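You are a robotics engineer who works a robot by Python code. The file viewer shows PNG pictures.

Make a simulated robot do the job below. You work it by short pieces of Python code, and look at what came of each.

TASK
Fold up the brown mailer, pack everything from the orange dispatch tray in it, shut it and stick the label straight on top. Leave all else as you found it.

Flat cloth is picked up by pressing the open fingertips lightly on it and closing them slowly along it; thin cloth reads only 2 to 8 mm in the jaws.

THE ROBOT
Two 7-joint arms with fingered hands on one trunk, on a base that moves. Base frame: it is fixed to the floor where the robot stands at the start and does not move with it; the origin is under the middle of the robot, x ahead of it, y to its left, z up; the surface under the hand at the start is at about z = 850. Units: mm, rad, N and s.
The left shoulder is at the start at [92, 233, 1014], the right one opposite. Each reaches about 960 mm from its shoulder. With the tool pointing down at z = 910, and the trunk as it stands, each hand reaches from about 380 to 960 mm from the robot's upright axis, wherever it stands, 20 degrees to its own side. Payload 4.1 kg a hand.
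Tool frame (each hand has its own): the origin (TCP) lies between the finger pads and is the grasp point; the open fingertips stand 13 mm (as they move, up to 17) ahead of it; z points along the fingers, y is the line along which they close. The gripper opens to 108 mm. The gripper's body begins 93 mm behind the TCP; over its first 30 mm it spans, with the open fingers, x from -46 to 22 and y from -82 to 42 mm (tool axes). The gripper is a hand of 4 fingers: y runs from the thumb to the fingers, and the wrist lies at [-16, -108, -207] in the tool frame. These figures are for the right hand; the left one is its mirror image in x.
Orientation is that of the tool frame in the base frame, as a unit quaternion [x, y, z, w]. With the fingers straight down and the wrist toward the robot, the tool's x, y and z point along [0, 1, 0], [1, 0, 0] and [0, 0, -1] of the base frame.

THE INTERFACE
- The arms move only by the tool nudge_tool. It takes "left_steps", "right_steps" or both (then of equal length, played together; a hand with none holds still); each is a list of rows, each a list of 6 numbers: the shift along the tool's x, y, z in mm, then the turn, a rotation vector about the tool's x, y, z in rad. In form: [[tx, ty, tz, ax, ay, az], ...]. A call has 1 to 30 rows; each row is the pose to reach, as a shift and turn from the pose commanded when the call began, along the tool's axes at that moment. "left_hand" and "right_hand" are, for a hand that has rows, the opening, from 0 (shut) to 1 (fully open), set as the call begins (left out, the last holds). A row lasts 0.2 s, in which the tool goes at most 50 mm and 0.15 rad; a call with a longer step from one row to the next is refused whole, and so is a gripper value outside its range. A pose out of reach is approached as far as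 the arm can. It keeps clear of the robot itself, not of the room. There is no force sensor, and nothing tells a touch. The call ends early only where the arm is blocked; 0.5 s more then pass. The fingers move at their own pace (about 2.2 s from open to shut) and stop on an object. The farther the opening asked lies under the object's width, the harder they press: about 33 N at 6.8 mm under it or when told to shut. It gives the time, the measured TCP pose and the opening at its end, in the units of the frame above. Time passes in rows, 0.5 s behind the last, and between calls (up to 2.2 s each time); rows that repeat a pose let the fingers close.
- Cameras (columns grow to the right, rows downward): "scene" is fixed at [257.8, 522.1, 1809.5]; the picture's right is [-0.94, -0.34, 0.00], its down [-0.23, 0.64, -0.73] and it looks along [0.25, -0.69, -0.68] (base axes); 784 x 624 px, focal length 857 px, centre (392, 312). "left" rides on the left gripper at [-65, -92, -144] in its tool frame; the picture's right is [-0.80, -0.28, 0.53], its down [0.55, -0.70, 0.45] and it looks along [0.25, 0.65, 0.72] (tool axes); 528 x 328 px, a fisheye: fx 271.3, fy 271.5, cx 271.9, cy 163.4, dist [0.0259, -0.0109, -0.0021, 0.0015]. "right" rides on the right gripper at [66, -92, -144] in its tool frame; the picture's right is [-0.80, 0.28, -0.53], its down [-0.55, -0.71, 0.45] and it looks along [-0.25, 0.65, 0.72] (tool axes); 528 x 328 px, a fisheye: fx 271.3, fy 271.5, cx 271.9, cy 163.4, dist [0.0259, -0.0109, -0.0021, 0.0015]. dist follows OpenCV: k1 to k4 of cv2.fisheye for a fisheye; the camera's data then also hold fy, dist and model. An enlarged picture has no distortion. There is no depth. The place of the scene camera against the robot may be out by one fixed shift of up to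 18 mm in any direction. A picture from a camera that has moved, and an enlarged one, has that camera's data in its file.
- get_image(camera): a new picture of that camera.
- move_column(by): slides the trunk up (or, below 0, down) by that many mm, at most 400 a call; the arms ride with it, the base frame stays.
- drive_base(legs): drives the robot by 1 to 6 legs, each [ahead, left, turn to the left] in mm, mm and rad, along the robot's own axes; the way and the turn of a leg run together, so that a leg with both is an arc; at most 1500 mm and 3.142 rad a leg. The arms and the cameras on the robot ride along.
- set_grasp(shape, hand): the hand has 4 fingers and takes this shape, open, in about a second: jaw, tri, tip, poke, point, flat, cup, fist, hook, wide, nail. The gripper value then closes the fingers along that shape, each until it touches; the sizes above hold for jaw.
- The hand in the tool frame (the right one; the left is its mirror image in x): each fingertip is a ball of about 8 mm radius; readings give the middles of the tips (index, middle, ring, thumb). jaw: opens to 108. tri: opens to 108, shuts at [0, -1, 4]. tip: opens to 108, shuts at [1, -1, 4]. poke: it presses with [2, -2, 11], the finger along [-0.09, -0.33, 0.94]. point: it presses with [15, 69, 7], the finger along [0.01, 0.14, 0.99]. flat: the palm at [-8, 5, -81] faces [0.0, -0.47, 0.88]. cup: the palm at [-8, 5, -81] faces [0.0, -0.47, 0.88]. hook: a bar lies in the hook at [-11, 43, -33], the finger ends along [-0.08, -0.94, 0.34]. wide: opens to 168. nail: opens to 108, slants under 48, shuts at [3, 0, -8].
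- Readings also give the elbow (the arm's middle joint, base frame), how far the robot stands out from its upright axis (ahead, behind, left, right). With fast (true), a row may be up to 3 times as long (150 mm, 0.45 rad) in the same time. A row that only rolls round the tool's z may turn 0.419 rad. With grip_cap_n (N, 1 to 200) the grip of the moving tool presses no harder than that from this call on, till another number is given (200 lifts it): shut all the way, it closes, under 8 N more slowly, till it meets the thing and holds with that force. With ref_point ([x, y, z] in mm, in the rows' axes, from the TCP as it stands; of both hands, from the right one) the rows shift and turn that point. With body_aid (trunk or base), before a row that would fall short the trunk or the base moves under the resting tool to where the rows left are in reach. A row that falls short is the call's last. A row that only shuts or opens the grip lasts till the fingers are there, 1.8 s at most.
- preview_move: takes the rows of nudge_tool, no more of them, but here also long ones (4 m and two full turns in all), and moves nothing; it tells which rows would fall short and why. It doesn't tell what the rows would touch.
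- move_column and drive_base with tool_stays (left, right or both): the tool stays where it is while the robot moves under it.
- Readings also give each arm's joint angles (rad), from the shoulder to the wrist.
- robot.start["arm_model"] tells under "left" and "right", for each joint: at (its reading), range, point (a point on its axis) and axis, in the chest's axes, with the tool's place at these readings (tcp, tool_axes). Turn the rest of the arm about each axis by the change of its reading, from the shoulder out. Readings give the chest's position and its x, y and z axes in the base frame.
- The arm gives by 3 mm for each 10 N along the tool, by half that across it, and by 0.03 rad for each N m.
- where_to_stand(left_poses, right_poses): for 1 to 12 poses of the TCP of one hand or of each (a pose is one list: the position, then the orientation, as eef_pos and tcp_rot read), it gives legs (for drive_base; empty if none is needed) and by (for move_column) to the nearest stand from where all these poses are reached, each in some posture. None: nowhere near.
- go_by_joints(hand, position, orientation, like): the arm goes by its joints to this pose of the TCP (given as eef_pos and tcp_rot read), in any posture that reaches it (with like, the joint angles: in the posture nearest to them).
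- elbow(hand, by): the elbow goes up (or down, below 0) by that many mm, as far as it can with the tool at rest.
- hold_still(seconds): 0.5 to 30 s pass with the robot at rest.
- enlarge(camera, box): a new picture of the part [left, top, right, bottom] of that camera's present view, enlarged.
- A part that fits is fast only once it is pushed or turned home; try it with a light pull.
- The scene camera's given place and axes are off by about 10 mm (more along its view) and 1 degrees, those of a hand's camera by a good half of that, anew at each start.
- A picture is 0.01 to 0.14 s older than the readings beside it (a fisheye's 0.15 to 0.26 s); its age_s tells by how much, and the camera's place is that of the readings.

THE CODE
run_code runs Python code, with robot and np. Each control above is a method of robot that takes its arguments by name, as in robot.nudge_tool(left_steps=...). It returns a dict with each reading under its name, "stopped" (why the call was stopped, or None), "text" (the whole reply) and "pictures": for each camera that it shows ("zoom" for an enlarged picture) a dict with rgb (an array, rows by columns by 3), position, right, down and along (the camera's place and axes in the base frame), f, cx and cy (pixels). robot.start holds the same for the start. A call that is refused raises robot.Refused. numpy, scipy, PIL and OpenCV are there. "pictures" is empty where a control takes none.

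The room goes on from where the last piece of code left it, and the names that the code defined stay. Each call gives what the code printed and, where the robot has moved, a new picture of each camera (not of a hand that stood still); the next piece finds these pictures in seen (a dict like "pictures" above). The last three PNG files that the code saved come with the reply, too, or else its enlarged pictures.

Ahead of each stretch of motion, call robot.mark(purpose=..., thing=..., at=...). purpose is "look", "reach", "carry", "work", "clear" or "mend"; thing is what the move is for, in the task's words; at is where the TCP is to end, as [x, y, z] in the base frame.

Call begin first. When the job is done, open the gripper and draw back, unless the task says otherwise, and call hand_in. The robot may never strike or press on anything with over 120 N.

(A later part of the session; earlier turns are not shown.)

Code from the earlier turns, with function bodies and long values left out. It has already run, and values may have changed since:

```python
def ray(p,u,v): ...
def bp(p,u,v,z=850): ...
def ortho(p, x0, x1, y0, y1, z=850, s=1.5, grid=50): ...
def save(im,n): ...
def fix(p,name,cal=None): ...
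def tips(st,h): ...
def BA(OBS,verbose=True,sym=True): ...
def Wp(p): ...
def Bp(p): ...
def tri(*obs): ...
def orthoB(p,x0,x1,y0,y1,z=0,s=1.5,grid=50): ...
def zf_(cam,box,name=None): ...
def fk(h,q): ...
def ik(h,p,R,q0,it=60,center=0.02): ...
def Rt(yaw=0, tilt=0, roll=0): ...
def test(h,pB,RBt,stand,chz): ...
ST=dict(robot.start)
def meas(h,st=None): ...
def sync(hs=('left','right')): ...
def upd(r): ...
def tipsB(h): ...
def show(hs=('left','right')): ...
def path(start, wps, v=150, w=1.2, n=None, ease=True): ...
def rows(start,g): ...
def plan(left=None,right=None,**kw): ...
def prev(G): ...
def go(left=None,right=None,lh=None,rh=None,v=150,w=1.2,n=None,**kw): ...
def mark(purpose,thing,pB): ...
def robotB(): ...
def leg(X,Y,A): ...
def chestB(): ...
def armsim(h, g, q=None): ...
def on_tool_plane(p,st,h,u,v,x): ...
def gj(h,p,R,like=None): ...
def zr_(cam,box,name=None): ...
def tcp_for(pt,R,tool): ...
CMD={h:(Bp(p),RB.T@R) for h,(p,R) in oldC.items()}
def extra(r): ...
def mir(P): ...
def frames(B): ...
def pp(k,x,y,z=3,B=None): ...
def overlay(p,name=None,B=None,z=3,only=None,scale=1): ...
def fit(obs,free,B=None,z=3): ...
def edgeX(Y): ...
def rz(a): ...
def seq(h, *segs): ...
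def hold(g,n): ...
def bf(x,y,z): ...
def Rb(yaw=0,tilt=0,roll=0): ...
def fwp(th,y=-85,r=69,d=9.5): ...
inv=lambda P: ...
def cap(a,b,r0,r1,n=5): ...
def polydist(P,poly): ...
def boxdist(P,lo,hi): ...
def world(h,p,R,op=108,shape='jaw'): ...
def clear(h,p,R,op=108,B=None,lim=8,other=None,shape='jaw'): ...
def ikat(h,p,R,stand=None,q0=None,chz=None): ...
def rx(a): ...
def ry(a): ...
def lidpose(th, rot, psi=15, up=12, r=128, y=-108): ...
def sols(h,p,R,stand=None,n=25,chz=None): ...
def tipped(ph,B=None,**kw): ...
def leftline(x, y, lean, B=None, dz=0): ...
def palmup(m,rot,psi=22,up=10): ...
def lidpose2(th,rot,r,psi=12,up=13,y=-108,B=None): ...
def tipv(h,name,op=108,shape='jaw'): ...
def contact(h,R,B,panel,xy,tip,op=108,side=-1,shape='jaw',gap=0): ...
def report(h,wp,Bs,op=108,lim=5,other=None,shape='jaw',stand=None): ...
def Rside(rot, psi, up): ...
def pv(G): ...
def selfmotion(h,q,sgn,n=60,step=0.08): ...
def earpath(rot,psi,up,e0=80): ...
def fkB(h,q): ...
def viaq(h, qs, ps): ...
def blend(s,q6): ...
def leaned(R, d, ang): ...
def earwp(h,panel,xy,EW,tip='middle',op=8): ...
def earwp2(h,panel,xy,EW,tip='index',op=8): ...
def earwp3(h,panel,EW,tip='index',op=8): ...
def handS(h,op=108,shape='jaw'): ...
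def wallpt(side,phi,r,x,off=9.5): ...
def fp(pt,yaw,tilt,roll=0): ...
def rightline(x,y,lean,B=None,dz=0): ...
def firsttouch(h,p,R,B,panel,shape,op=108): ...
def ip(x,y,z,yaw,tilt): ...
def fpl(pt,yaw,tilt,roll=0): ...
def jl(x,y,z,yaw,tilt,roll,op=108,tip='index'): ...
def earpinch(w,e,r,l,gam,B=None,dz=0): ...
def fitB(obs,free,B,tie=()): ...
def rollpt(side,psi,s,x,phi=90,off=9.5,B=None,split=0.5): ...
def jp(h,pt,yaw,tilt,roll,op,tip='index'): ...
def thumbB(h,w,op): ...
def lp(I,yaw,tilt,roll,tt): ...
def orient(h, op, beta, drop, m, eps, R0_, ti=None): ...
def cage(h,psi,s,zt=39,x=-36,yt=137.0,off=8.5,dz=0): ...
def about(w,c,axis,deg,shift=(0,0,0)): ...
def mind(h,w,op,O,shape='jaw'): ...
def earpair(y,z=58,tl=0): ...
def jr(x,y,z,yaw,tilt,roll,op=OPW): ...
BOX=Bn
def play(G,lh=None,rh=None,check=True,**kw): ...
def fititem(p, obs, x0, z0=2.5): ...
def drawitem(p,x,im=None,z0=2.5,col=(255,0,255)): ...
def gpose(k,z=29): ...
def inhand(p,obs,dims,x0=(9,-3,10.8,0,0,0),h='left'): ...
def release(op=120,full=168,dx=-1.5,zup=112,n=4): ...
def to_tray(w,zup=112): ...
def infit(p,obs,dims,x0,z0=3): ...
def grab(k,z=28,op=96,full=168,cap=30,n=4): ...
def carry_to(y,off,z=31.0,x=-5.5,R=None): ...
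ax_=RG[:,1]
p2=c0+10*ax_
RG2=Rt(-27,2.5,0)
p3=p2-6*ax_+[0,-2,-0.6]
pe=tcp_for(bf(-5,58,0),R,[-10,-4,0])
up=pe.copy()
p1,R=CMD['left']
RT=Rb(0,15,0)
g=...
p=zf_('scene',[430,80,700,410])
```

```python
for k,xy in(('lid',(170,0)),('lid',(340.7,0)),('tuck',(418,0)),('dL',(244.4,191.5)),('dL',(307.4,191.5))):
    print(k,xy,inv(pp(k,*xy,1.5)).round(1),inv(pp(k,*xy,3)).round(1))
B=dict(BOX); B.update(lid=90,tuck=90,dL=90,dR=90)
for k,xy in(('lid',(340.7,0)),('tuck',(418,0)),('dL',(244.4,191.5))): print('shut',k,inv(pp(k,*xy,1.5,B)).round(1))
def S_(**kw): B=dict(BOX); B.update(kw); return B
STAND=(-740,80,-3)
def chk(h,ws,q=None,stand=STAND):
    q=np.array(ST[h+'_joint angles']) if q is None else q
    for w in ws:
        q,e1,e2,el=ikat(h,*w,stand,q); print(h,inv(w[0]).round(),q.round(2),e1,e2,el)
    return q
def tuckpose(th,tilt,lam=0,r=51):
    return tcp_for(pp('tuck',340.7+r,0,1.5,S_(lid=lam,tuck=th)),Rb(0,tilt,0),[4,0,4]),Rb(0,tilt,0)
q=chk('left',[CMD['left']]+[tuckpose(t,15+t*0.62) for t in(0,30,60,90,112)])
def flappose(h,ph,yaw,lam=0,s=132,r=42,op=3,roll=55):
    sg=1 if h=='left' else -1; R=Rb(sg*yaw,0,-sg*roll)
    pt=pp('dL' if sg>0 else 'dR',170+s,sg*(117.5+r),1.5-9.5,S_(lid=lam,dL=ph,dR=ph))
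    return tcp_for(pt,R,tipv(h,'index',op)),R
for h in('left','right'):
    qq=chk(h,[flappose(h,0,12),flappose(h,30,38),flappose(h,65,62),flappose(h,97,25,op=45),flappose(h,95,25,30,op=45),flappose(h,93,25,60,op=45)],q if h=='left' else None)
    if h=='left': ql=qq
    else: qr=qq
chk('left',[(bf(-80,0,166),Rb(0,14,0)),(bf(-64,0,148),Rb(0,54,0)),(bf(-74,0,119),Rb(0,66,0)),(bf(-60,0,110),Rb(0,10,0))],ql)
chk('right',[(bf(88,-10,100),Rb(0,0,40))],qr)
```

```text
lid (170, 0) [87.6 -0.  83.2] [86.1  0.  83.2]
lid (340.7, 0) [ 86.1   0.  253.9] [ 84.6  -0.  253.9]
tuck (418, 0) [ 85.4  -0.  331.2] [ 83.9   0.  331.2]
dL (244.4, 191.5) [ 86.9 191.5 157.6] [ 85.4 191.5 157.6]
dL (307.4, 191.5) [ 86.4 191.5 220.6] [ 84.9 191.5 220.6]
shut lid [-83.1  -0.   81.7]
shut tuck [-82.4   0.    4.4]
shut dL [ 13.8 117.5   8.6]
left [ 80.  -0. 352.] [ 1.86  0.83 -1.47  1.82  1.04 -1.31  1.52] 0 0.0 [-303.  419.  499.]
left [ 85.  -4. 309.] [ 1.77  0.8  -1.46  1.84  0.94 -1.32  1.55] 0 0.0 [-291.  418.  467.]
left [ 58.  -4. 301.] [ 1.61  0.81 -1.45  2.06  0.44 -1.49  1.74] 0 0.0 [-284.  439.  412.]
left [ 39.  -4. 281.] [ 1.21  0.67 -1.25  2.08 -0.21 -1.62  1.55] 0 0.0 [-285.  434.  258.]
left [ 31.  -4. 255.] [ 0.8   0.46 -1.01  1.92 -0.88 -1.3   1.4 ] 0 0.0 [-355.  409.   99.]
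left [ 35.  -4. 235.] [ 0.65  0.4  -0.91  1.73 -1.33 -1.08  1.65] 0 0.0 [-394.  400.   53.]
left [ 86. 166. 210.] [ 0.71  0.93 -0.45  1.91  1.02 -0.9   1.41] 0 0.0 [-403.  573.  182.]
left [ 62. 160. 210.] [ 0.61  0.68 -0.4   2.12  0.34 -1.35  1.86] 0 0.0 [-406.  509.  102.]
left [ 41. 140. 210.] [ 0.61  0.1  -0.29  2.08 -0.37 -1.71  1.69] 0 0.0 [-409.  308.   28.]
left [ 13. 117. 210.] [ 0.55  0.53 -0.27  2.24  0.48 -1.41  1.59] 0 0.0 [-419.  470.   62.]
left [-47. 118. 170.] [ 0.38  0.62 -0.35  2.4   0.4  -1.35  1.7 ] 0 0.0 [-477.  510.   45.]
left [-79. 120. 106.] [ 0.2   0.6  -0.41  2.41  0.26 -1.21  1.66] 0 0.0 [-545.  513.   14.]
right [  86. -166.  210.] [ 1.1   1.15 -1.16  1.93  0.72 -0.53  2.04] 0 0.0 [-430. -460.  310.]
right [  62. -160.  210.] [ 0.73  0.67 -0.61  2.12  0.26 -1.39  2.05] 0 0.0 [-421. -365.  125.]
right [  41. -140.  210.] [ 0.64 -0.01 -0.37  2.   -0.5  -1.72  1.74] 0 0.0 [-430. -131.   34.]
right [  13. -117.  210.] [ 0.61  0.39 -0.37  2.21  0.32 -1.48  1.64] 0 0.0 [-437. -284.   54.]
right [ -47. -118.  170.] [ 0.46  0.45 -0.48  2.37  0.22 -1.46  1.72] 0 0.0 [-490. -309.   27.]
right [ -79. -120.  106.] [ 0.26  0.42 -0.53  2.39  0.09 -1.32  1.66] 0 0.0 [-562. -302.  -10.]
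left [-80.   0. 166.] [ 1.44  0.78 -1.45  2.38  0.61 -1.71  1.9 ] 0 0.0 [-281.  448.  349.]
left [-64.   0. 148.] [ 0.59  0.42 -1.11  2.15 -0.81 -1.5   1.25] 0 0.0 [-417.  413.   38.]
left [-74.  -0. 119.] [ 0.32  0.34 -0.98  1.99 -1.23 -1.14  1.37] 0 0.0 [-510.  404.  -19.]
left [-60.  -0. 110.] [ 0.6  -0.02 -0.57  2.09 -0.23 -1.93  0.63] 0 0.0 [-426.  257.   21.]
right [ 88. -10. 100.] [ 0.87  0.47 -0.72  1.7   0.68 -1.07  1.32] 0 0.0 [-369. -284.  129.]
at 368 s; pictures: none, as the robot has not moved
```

```python
mark('reach','brown mailer: tuck flap',CMD['left'][0])
r=upd(robot.drive_base(legs=[leg(-745,80,np.radians(-3))],tool_stays='both')); print(extra(r),r['stopped'])
sync(['left','right']); show(); print(robotB(),chestB()[0])
p=zf_('scene',[430,80,700,410]); save(overlay(p,only=['base','oL','oR','lid','dL','dR','tuck']),'a.png')
pl=zf_('left',[200,100,520,328]); save(overlay(pl,only=['lid','dL','dR','tuck']),'b.png')
pr=zf_('right',[40,80,290,328]); save(overlay(pr,only=['lid','dL','dR','tuck','oR']),'c.png')
```

```text
[] None
left t 373.4 tcp [-17.06  77.27 352.9 ] dev [0. 0. 0.] rotdev [0. 0. 0.] open 56.0 
   q [ 1.9   0.85 -1.52  1.84  1.05 -1.27  1.53] elbow [-314.  419.  514.] 
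   tips [[18.2, 66.1, 358.3], [19.4, 83.8, 358.8], [18.8, 101.6, 362.0], [-50.8, 83.9, 341.1]] 
   tool tips [[-9.0, 36.1, 4.1], [8.8, 36.3, 3.7], [26.5, 35.5, 0.2], [4.5, -36.0, 2.6]]
right t 373.4 tcp [ -69.54 -201.39  199.8 ] dev [0. 0. 0.] rotdev [0. 0. 0.] open 71.6 
   q [ 1.04  1.37 -1.34  1.66  0.03  0.36  2.7 ] elbow [-502. -506.  335.] 
   tips [[-26.0, -196.5, 205.0], [-26.3, -203.1, 188.6], [-26.8, -213.5, 175.0], [-112.4, -199.0, 195.5]] 
   tool tips [[7.7, 43.3, 3.7], [-10.0, 43.3, 4.6], [-26.7, 43.3, 0.8], [-3.8, -42.9, 2.6]]
[-744.93   80.99   -0.05] [-739.98   77.93  327.3 ]
at 373 s; pictures: scene, a.png, b.png, c.png
```

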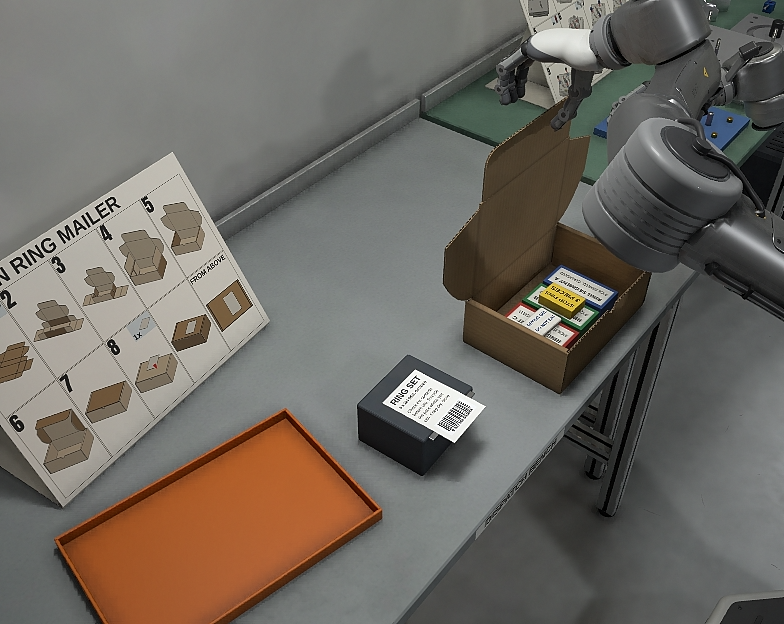

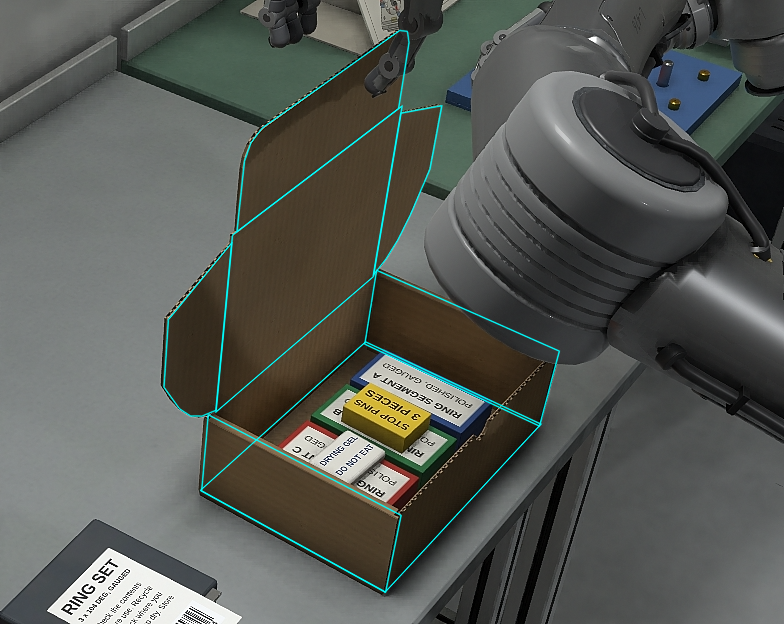

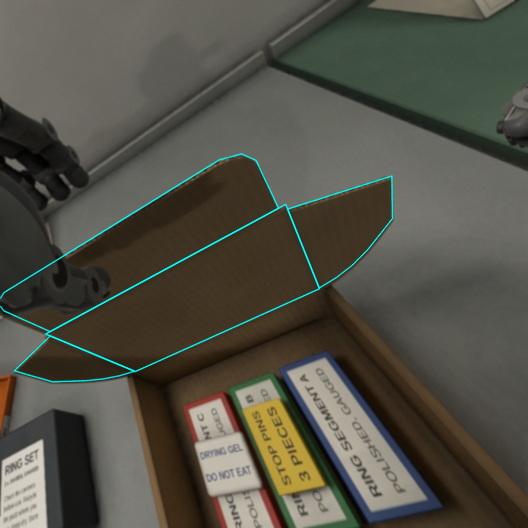

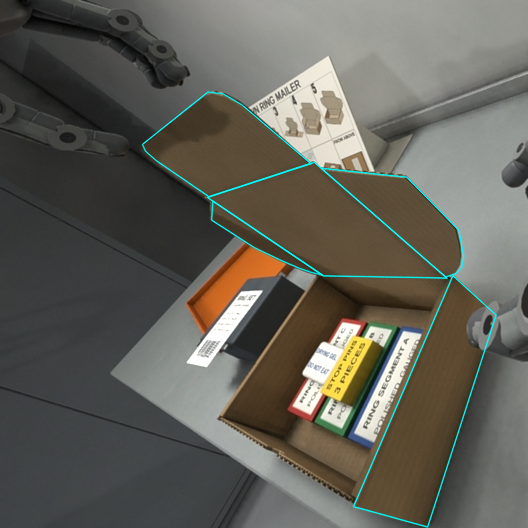

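```python
w0=tuckpose(0,15)
mark('reach','brown mailer: tuck flap',w0[0])
g=path(CMD['left'],[w0],n=4)+[w0]*3
play({'left':g},lh=0.0,grip_cap_n=25)
show(['left'])
```

```text
left t 375.3 tcp [-14.58  72.07 309.7 ] dev [-0.54 -0.01  0.95] rotdev [ 0.14 -0.03 -0.34] open 12.8 
   q [ 1.83  0.82 -1.54  1.86  0.96 -1.26  1.59] elbow [-299.  416.  490.] 
   tips [[-0.6, 62.0, 309.9], [-3.4, 80.1, 307.2], [-5.6, 98.2, 311.5], [-30.5, 73.3, 302.6]] 
   tool tips [[-9.2, 14.1, 3.6], [8.7, 9.6, 5.2], [26.6, 7.6, 0.2], [0.2, -17.2, 2.7]]
at 375 s; pictures: scene, left
```

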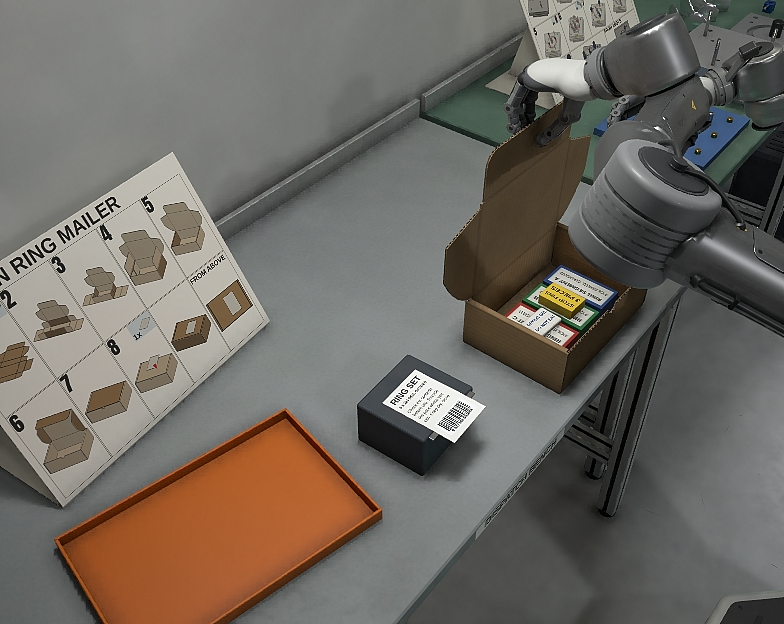

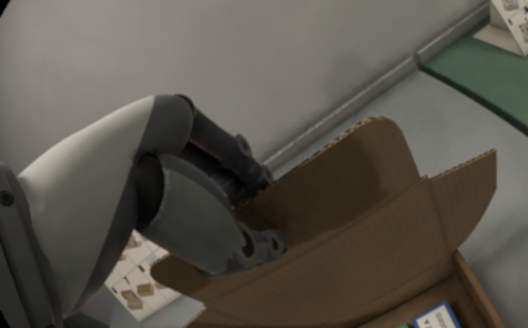

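```python
r=robot.get_image(camera='left'); print({k:v for k,v in r.items() if k.startswith('left') or k=='t'})
pl=zf_('left',[180,100,400,300],'b.png')
p=zf_('scene',[470,70,620,200]); save(overlay(p,only=['lid','dL','dR','tuck']),'a.png')
```

```text
{}
at 376 s; pictures: b.png, a.png
```

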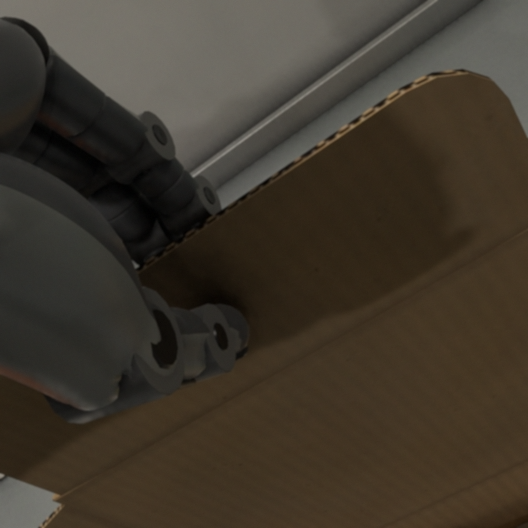

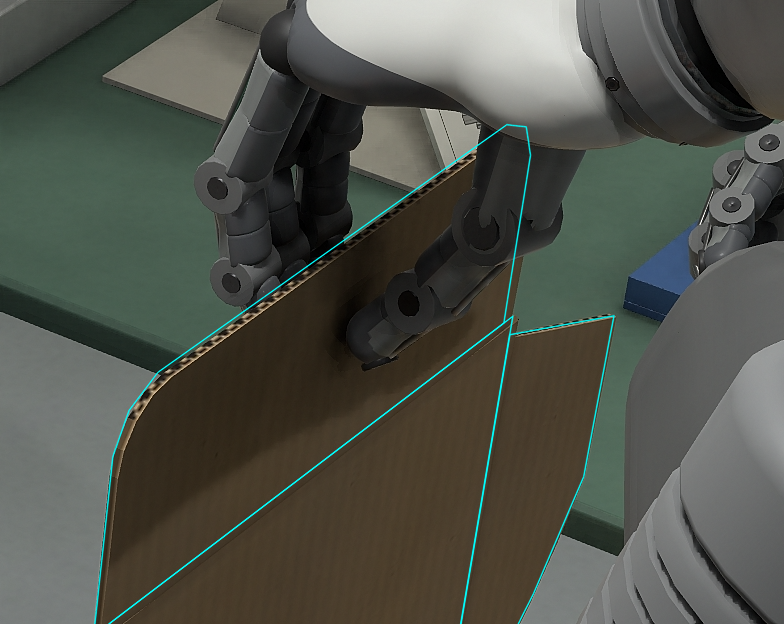

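```python
tl=lambda t: np.interp(t,[0,20,50,110],[15,33,53,86])
ths=np.r_[4,10,18,26,34,42,48,50]
g1=[tuckpose(t,tl(t)) for t in ths]
g1=[(p_+[0,0,-2*np.interp(t,[0,15,40,60],[0,1,1,0])],R_) for (p_,R_),t in zip(g1,ths)]
g2=[tuckpose(t,tl(t)) for t in np.r_[55,63,72,81,90,98,105,109,110]]
print(pv({'left':g1+g2}))
mark('work','brown mailer: crease the tuck flap',g2[-1][0])
play({'left':g1})
show(['left'])
p=zf_('scene',[430,80,700,410]); save(overlay(p,B=S_(tuck=50),only=['base','oL','lid','dL','dR','tuck']),'a.png')
pr=zf_('right',[40,80,290,328]); save(overlay(pr,B=S_(tuck=50),only=['lid','dL','dR','tuck','oR']),'c.png')
```

```text
(True, 'every row is in reach')
left t 377.6 tcp [-57.48  73.44 296.2 ] dev [-2.44 -0.93  8.46] rotdev [-0.04 -0.43 -0.48] open 1.5 
   q [ 1.67  0.8  -1.75  2.14 -0.01 -1.62  2.03] elbow [-288.  432.  424.] 
   tips [[-50.3, 67.2, 298.3], [-49.1, 81.9, 298.2], [-50.3, 101.2, 300.9], [-61.4, 72.4, 289.6]] 
   tool tips [[-5.8, 6.2, 4.8], [9.0, 6.3, 5.1], [28.2, 7.0, 1.5], [-1.3, -7.6, 0.8]]
at 378 s; pictures: scene, left, a.png, c.png
```

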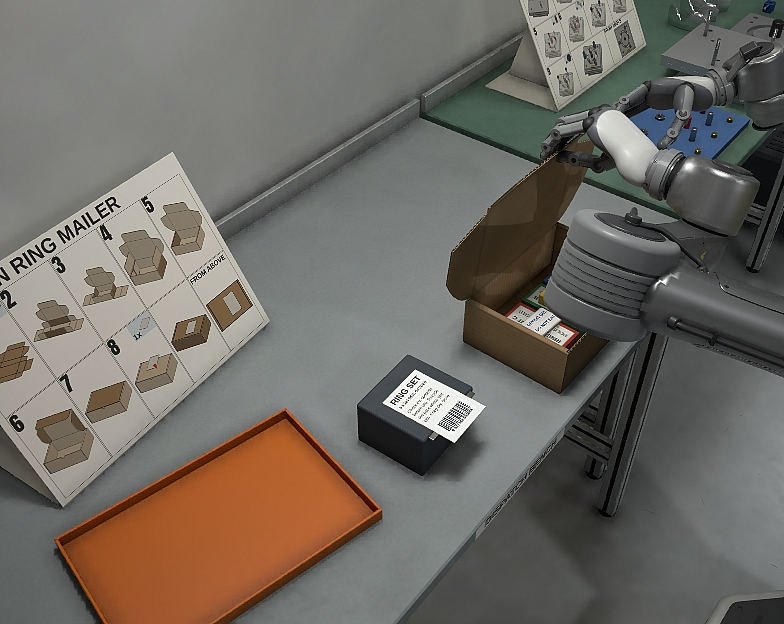

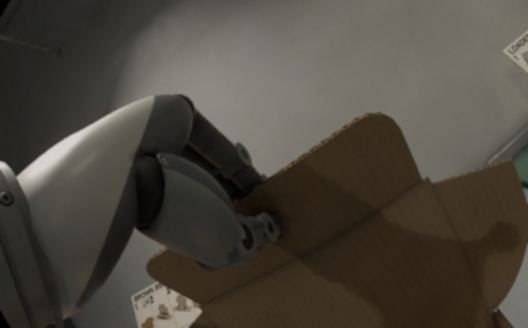

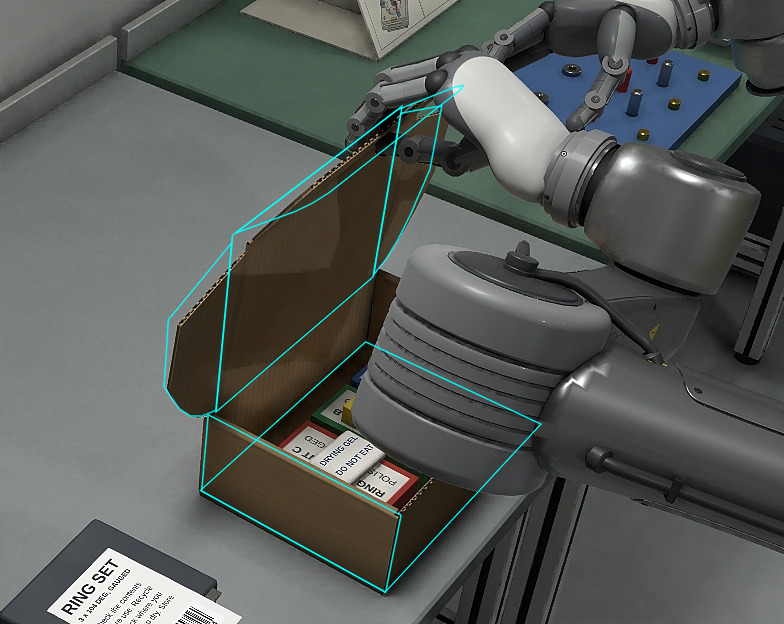

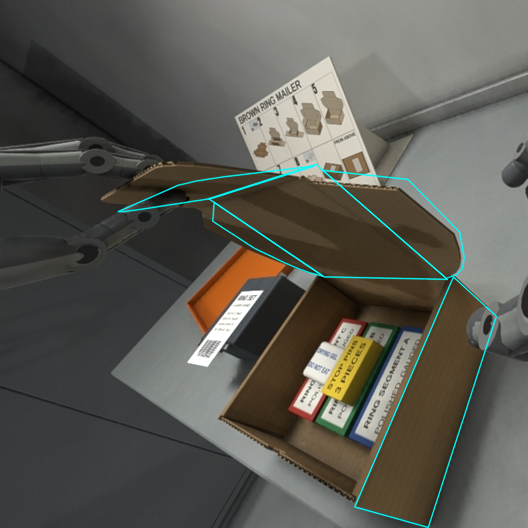

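```python
g2=[tuckpose(t,tl(t),lam=2,r=49) for t in np.r_[52,57,63,68,70]]
print([inv(w[0]).round() for w in g2],inv(CMD['left'][0]).round())
play({'left':g2},grip_cap_n=35)
show(['left'])
p=zf_('scene',[430,80,700,410]); save(overlay(p,B=S_(tuck=70,lid=2),only=['base','oL','lid','dL','dR','tuck']),'a.png')
pr=zf_('right',[40,80,290,328]); save(overlay(pr,B=S_(tuck=70,lid=2),only=['lid','dL','dR','tuck','oR']),'c.png')
```

```text
[array([ 37.,  -4., 285.]), array([ 35.,  -4., 281.]), array([ 32.,  -4., 276.]), array([ 30.,  -4., 272.]), array([ 30.,  -4., 270.])] [ 44.  -4. 288.]
left t 379.4 tcp [-71.16  76.26 274.8 ] dev [-2.4   1.12  4.58] rotdev [ 0.   -0.38  0.  ] open 0.0 
   q [ 1.61  0.74 -1.87  2.1  -0.27 -1.77  2.1 ] elbow [-277.  418.  392.] 
   tips [[-66.7, 68.7, 278.1], [-65.9, 83.3, 277.0], [-67.3, 104.3, 279.9], [-72.2, 75.5, 267.1]] 
   tool tips [[-7.3, 5.1, 3.0], [7.3, 4.1, 3.4], [28.2, 5.6, -0.2], [-0.8, -7.4, 2.4]]
at 379 s; pictures: scene, left, a.png, c.png
```

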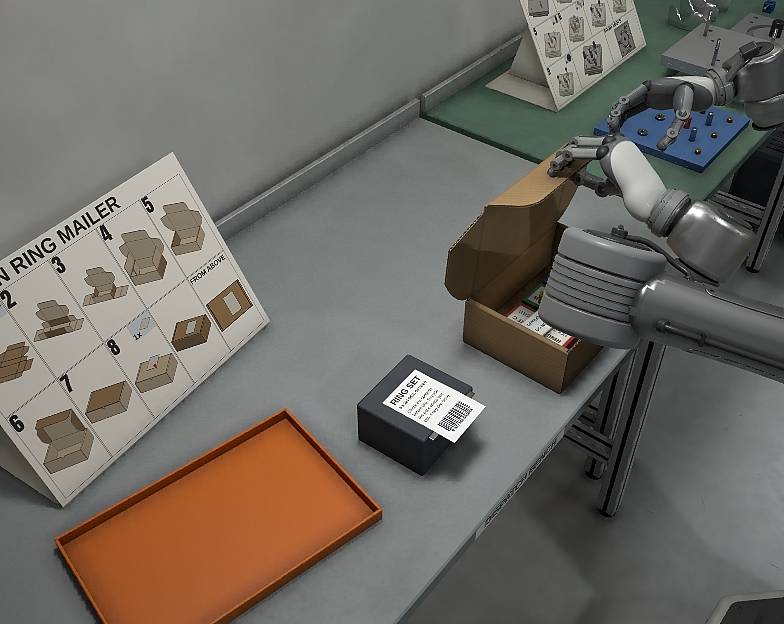

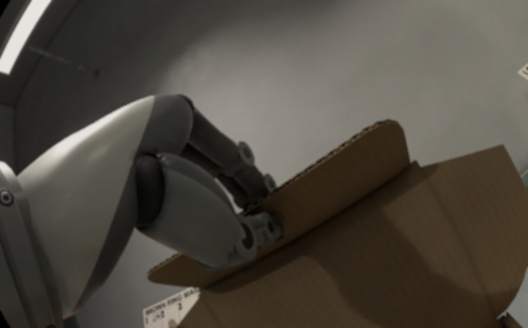

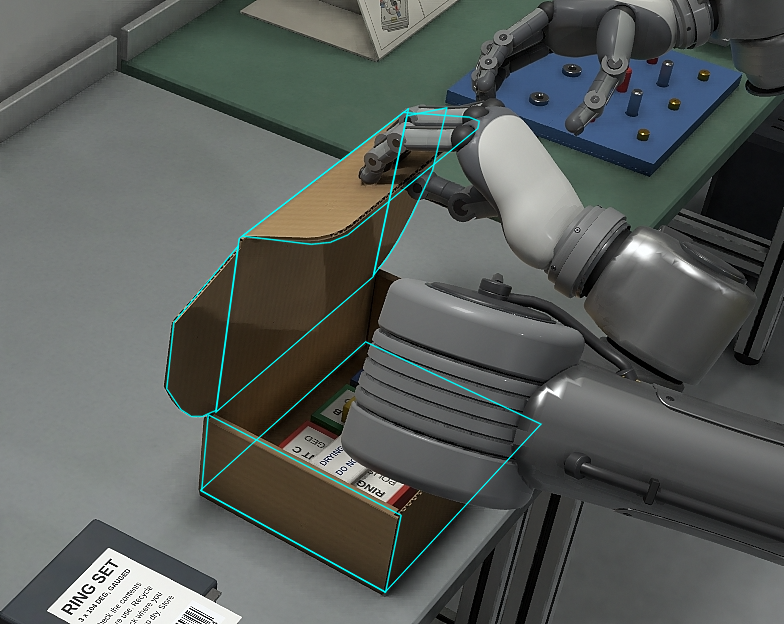

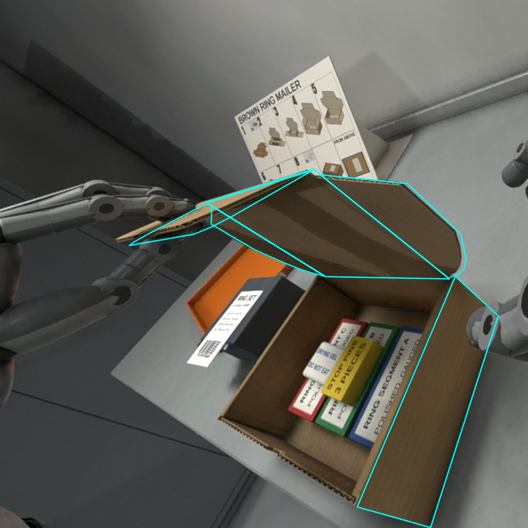

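```python
g3=[tuckpose(t,tl(t),lam=2,r=49) for t in np.r_[74,81,89,97,104,109,112,113]]
print(pv({'left':g3}))
play({'left':g3})
show(['left'])
p=zf_('scene',[430,80,700,410]); save(overlay(p,B=S_(tuck=108,lid=2),only=['base','oL','lid','dL','dR','tuck']),'a.png')
pr=zf_('right',[40,80,290,328]); save(overlay(pr,B=S_(tuck=108,lid=2),only=['lid','dL','dR','tuck','oR']),'c.png')
```

```text
(True, 'every row is in reach')
left t 381.5 tcp [-68.97  74.64 240.9 ] dev [-2.32 -0.38  7.98] rotdev [ 0.04 -1.54 -0.05] open 0.0 
   q [ 1.36  0.62 -1.85  1.79 -0.81 -1.86  2.09] elbow [-275.  407.  282.] 
   tips [[-65.0, 65.2, 247.2], [-62.7, 84.9, 247.8], [-67.5, 101.5, 247.0], [-66.9, 73.7, 233.4]] 
   tool tips [[-9.2, 6.5, 4.2], [10.6, 7.1, 5.4], [26.9, 6.0, -0.3], [-0.8, -7.4, 2.4]]
at 382 s; pictures: scene, left, a.png, c.png
```

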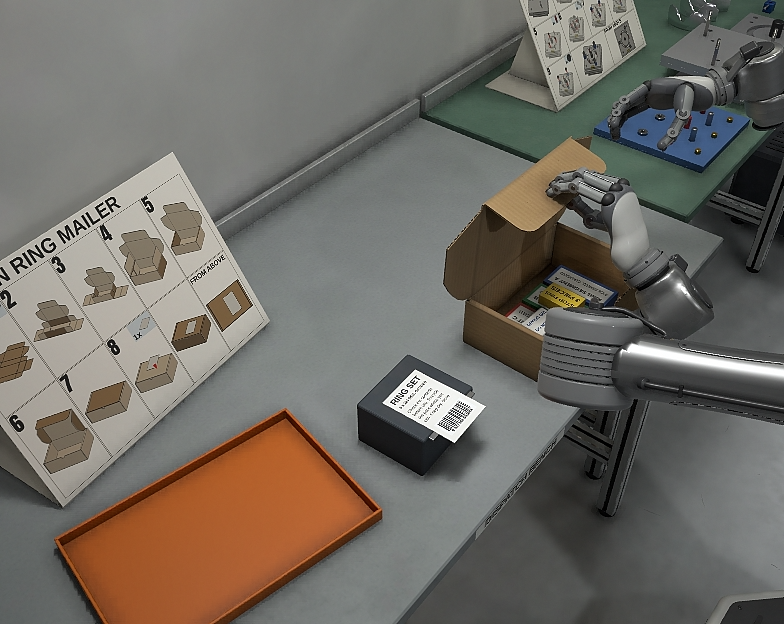

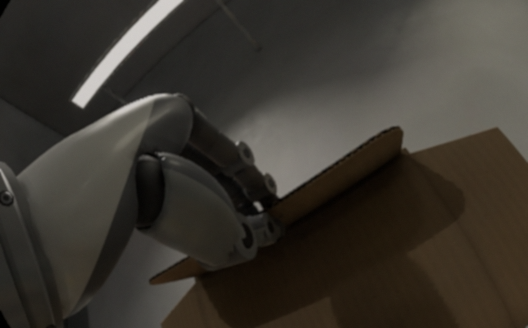

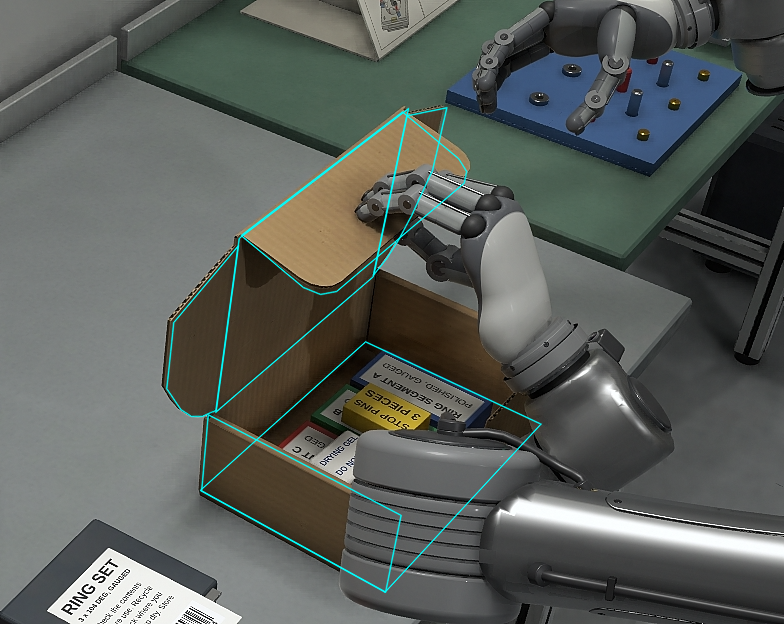

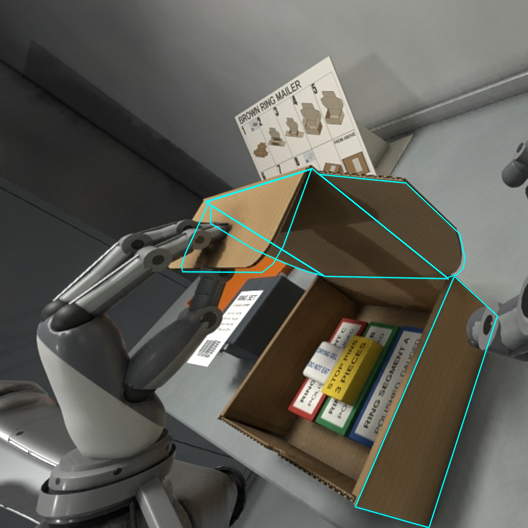

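```python
BOX.update(tuck=56,lid=0.5)
def flappinch(h,ph,yaw,lam=0.5,s=128,r=46,roll=55):
    sg=1 if h=='left' else -1; R=Rb(sg*yaw,0,-sg*roll)
    pt=pp('dL' if sg>0 else 'dR',170+s,sg*(117.5+r),1.5,S_(lid=lam,dL=ph,dR=ph))
    return tcp_for(pt,R,[-sg*1.0,0,3.5]),R
F0={h:flappinch(h,0,10) for h in('left','right')}
PRE={h:(F0[h][0]-62*F0[h][1][:,2],F0[h][1]) for h in F0}
Rc=CMD['left'][1]
g_open=path(CMD['left'],[(bf(28,-4,252),Rb(0,80,0)),(bf(22,-4,268),Rb(0,72,0))],n=5)
gl=path(g_open[-1],[(bf(-35,15,290),Rb(0,66,-3)),(bf(-50,120,285),Rb(4,40,-25)),(bf(10,228,262),Rb(8,12,-47)),PRE['left']],v=220)
gr=path(CMD['right'],[(bf(50,-250,240),Rb(-7,0,58)),PRE['right']],n=len(gl))
print(len(gl),pv({'left':g_open+gl,'right':[CMD['right']]*5+gr}))
for w in gl: print(inv(w[0]).round(),clear('left',*w,60,lim=12))
for w in gr: print(inv(w[0]).round(),clear('right',*w,60,lim=12))
for h in F0:
    print(h,inv(F0[h][0]).round(),[(n_,inv(F0[h][0]+F0[h][1]@tipv(h,n_,3)).round().tolist()) for n_ in('index','middle','ring','thumb')],clear(h,*F0[h],60,lim=8))
```

```text
13 (True, 'every row is in reach')
[  4.  -0. 275.] ['index/tuck 9', 'indextip/tuck 4', 'middletip/tuck 4', 'ringtip/tuck 5']
[-33.  13. 290.] []
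[-40.  33. 290.] []
[-44.  58. 289.] []
[-47.  85. 287.] []
[-49. 111. 286.] []
[-49. 139. 283.] []
[-40. 171. 279.] []
[-24. 202. 273.] []
[ -4. 224. 266.] []
[ 22. 228. 259.] []
[ 60. 221. 251.] []
[ 76. 217. 248.] []
[  44. -279.  203.] []
[  45. -275.  211.] []
[  45. -270.  219.] []
[  46. -265.  226.] []
[  47. -260.  232.] []
[  48. -255.  237.] []
[  50. -250.  240.] []
[  53. -244.  242.] []
[  57. -238.  244.] []
[  62. -232.  246.] []
[  68. -225.  247.] []
[  74. -219.  248.] []
[  76. -217.  248.] []
left [ 85. 167. 212.] [('index', [95.0, 160.0, 217.0]), ('middle', [93.0, 171.0, 202.0]), ('ring', [91.0, 184.0, 189.0]), ('thumb', [76.0, 163.0, 212.0])] []
right [  85. -167.  212.] [('index', [95.0, -160.0, 217.0]), ('middle', [93.0, -171.0, 202.0]), ('ring', [91.0, -184.0, 189.0]), ('thumb', [76.0, -163.0, 212.0])] []
at 382 s; pictures: scene
```

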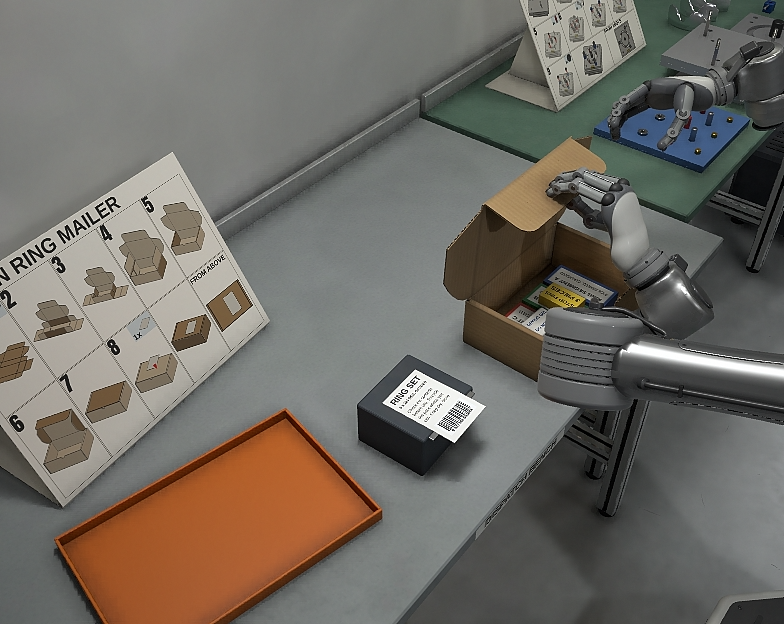

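```python
g_open=path(CMD['left'],[(bf(28,-4,253),Rb(0,80,0)),(bf(20,-4,272),Rb(0,72,0))],n=6)
mark('clear','brown mailer: tuck flap',g_open[-1][0])
play({'left':g_open},lh=60/168)
print(ST['left_opening']); assert ST['left_opening']>45
gl=path(CMD['left'],[(bf(-35,15,292),Rb(0,66,-3)),(bf(-50,120,285),Rb(4,40,-25)),(bf(10,228,262),Rb(8,12,-47)),PRE['left']],v=220)
gr=path(CMD['right'],[(bf(50,-250,240),Rb(-7,0,58)),PRE['right']],n=len(gl))
mark('reach','brown mailer: dust flaps',F0['left'][0])
play({'left':gl,'right':gr},rh=60/108)
show()
p=zf_('scene',[430,80,700,410]); save(overlay(p,only=['base','oL','lid','dL','dR','tuck']),'a.png')
pl=zf_('left',[200,100,520,328]); save(overlay(pl,only=['lid','dL','dR','tuck']),'b.png')
pr=zf_('right',[10,100,330,328]); save(overlay(pr,only=['lid','dL','dR','tuck']),'c.png')
```

```text
55.7
left t 386.6 tcp [-10.31 292.76 248.  ] dev [ 0.06 -0.37  0.07] rotdev [-0.19  0.08  0.02] open 58.6 
   q [ 0.68  0.96 -0.26  1.89  1.22 -1.01  1.22] elbow [-417.  586.  194.] 
   tips [[28.6, 290.2, 252.3], [25.5, 299.2, 237.8], [25.5, 313.0, 225.3], [-48.0, 287.8, 243.4]] 
   tool tips [[-7.7, 38.3, 3.4], [9.6, 36.3, 4.0], [27.6, 38.0, -0.1], [3.6, -38.0, 3.0]]
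right t 386.6 tcp [ -35.52 -138.98  248.1 ] dev [-0.93  1.02  0.17] rotdev [ 0.08 -0.08  0.15] open 60.1 
   q [ 1.59  1.34 -1.84  1.87  0.3  -0.1   2.65] elbow [-461. -469.  438.] 
   tips [[2.5, -139.6, 253.6], [1.1, -149.3, 237.3], [-1.9, -161.7, 226.3], [-72.2, -129.9, 243.5]] 
   tool tips [[9.0, 37.2, 3.4], [-9.9, 38.0, 4.7], [-26.2, 37.9, 0.6], [-3.4, -37.8, 3.1]]
at 387 s; pictures: scene, right, left, a.png, b.png, c.png
```

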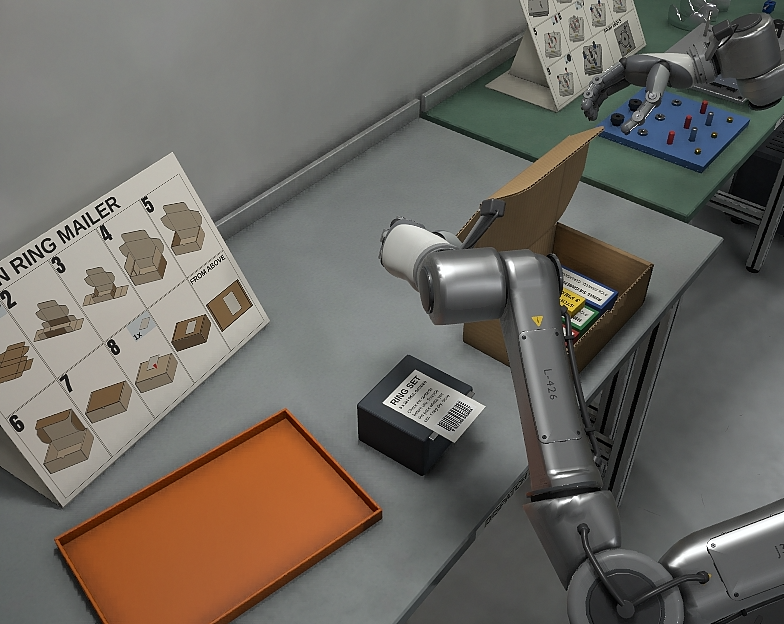

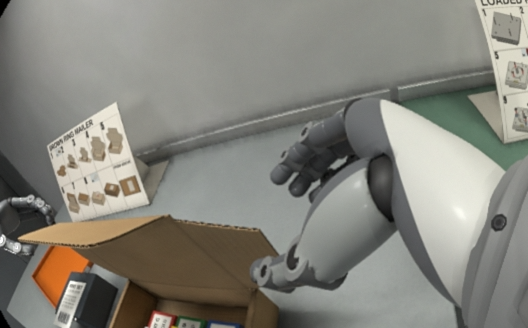

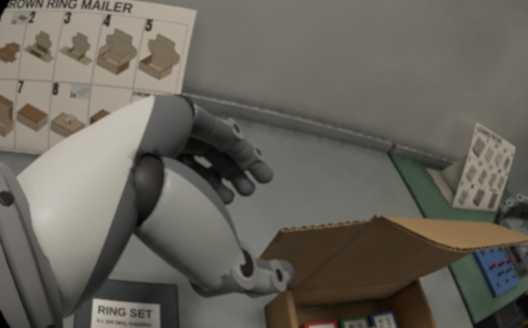

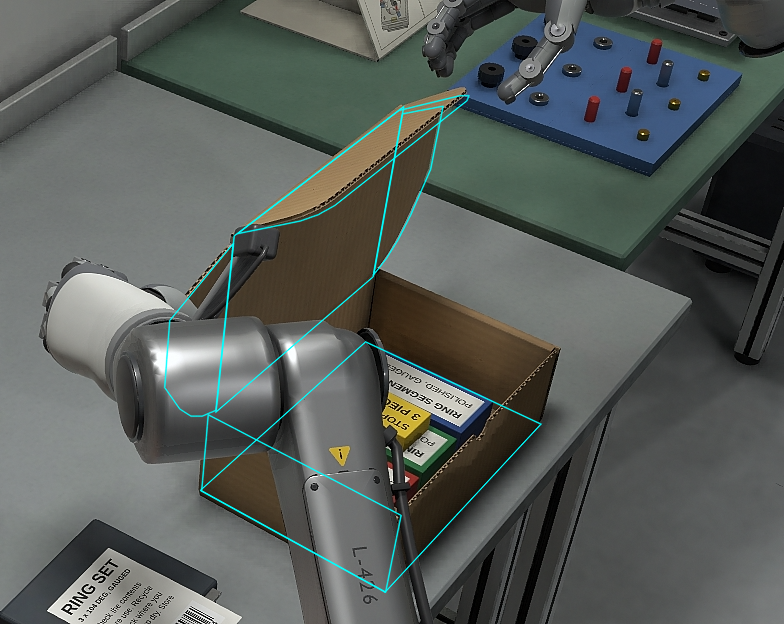

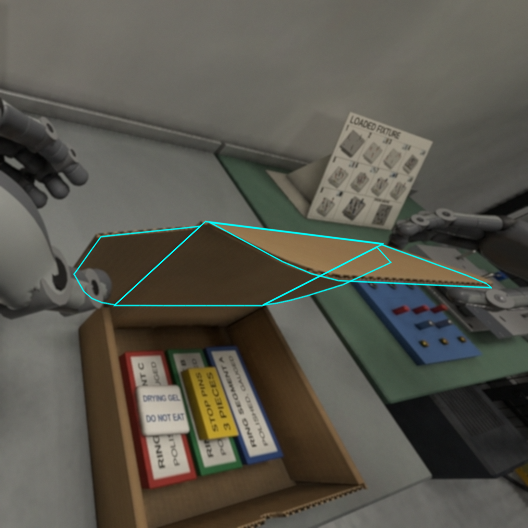

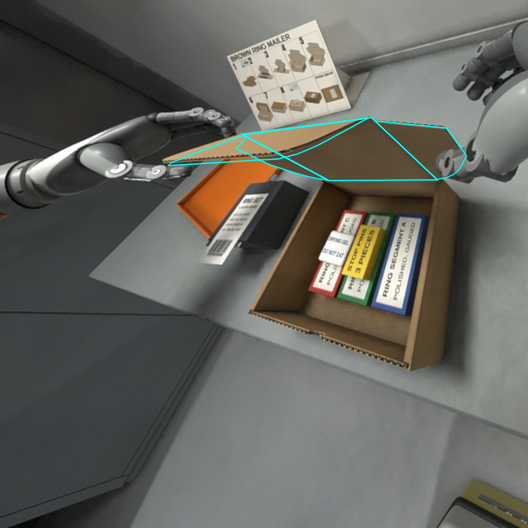

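```python
BOX.update(tuck=52,lid=0)
F0={h:flappinch(h,0,10,lam=0) for h in('left','right')}
yw=lambda ph: np.interp(ph,[0,15,35,68],[10,28,44,56])
phs=np.r_[3,9,16,24,32,41,50,58,64,67]
GA={h:path(CMD[h],[F0[h]],n=4)+[F0[h]]*4 for h in F0}
GB={h:[flappinch(h,ph,yw(ph),lam=1.0) for ph in phs] for h in F0}
print(pv({h:GA[h]+GB[h] for h in F0}))
for i in(0,4,9): print(mind('left',GB['left'][i],3,world('right',*GB['right'][i],3)),clear('left',*GB['left'][i],3,B=S_(dL=phs[i],dR=phs[i],lid=1),lim=6))
for h in F0:
    o=armsim(h,GA[h]+GB[h]); print(o[-1][0].round(2),o[-1][3][3].round())
play(GA,lh=0.0,rh=0.0,grip_cap_n=35)
show()
```

```text
(True, 'every row is in reach')
(305, 'indextip', 'indextip') ['index/dL 2', 'indextip/dL 0', 'middle/dL 4', 'middletip/dL -2', 'ring/dL 2', 'ringtip/dL -5', 'thumbtip/dL -1']
(265, 'cam', 'cam') ['index/dL 2', 'indextip/dL 0', 'middle/dL 5', 'middletip/dL -2', 'ring/dL 2', 'ringtip/dL -5', 'thumbtip/dL -1']
(158, 'cam', 'cam') ['index/dL 3', 'indextip/dL -2', 'middletip/dL 0', 'ringtip/dL 3', 'thumb/dL 4', 'thumbtip/dL -1']
[ 0.64  0.45 -0.49  2.16 -0.07 -1.7   1.99] [-392.  427.   70.]
[ 0.79  0.52 -0.75  2.13 -0.03 -1.77  2.27] [-391. -305.  117.]
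left t 389.5 tcp [ -3.92 240.88 212.  ] dev [-0.68 -1.76 -0.38] rotdev [ 0.06 -0.02  0.1 ] open 0.0 
   q [ 0.69  0.86 -0.35  1.89  1.05 -0.98  1.29] elbow [-405.  555.  167.] 
   tips [[-0.9, 234.2, 216.5], [-0.4, 244.2, 201.4], [-1.2, 256.3, 190.0], [-13.5, 236.3, 210.9]] 
   tool tips [[-7.7, 2.2, 3.1], [10.3, 3.9, 3.7], [26.6, 4.5, 0.4], [-1.0, -10.1, 3.4]]
right t 389.5 tcp [-22.05 -88.92 211.3 ] dev [-0.17  1.71 -1.08] rotdev [ 0.2  -0.19  0.17] open 0.0 
   q [ 1.46  1.22 -1.71  1.85  0.25 -0.22  2.66] elbow [-422. -454.  400.] 
   tips [[-17.0, -80.9, 215.8], [-16.7, -93.3, 202.1], [-18.1, -105.5, 189.4], [-29.4, -84.7, 210.3]] 
   tool tips [[8.8, 3.1, 4.8], [-9.3, 6.2, 2.7], [-26.7, 7.5, 0.0], [0.6, -8.1, 2.6]]
at 389 s; pictures: scene, right, left
```

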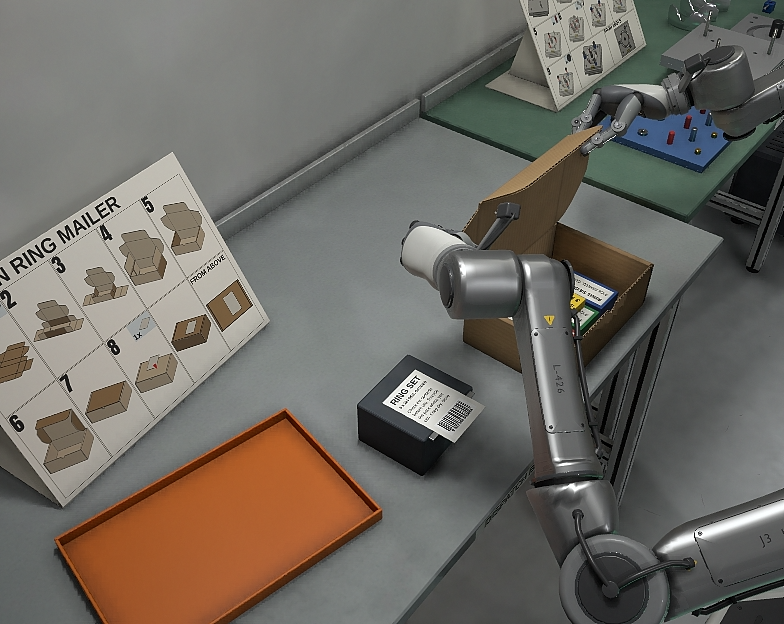

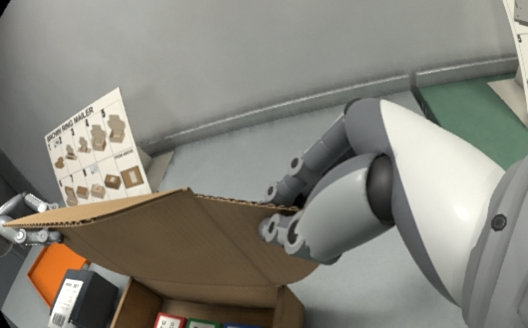

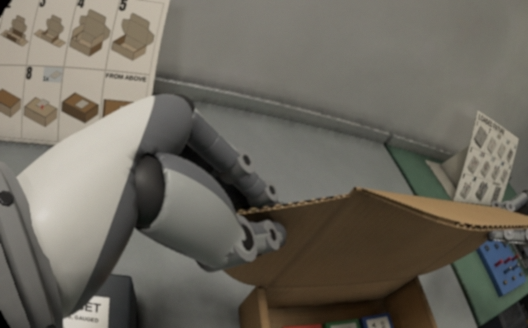

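```python
mark('work','brown mailer: fold the dust flaps in',GB['left'][-1][0])
play({h:GB[h][:7] for h in GB})
show()
Bq=S_(dL=45,dR=45,lid=1)
p=zf_('scene',[430,80,700,410]); save(overlay(p,B=Bq,only=['base','oL','lid','dL','dR','tuck']),'a.png')
pl=zf_('left',[200,100,520,328]); save(overlay(pl,B=Bq,only=['lid','dL','dR','tuck']),'b.png')
pr=zf_('right',[10,100,330,328]); save(overlay(pr,B=Bq,only=['lid','dL','dR','tuck']),'c.png')
```

```text
left t 391.4 tcp [-44.26 228.48 211.2 ] dev [-0.62  1.2  -0.22] rotdev [ 0.21 -0.34  0.61] open 0.0 
   q [ 0.64  0.61 -0.5   2.19  0.1  -1.58  2.05] elbow [-398.  483.   94.] 
   tips [[-36.9, 224.8, 216.3], [-44.6, 232.3, 201.2], [-53.4, 243.4, 189.3], [-49.7, 220.3, 210.1]] 
   tool tips [[-8.7, 2.4, 3.6], [9.8, 2.5, 3.4], [27.6, 4.5, -1.3], [-0.1, -9.7, 1.9]]
right t 391.4 tcp [-60.56 -73.16 210.9 ] dev [-0.25 -2.3  -0.52] rotdev [-0.12 -0.35 -0.39] open 0.0 
   q [ 1.17  0.97 -1.27  2.21  0.26 -1.49  2.79] elbow [-383. -414.  294.] 
   tips [[-51.4, -70.6, 215.1], [-59.4, -78.5, 201.5], [-69.8, -87.8, 187.7], [-63.4, -65.2, 209.9]] 
   tool tips [[8.5, 3.5, 4.9], [-9.0, 4.9, 3.5], [-28.3, 6.0, 0.0], [0.6, -8.1, 2.6]]
at 391 s; pictures: scene, right, left, a.png, b.png, c.png
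```

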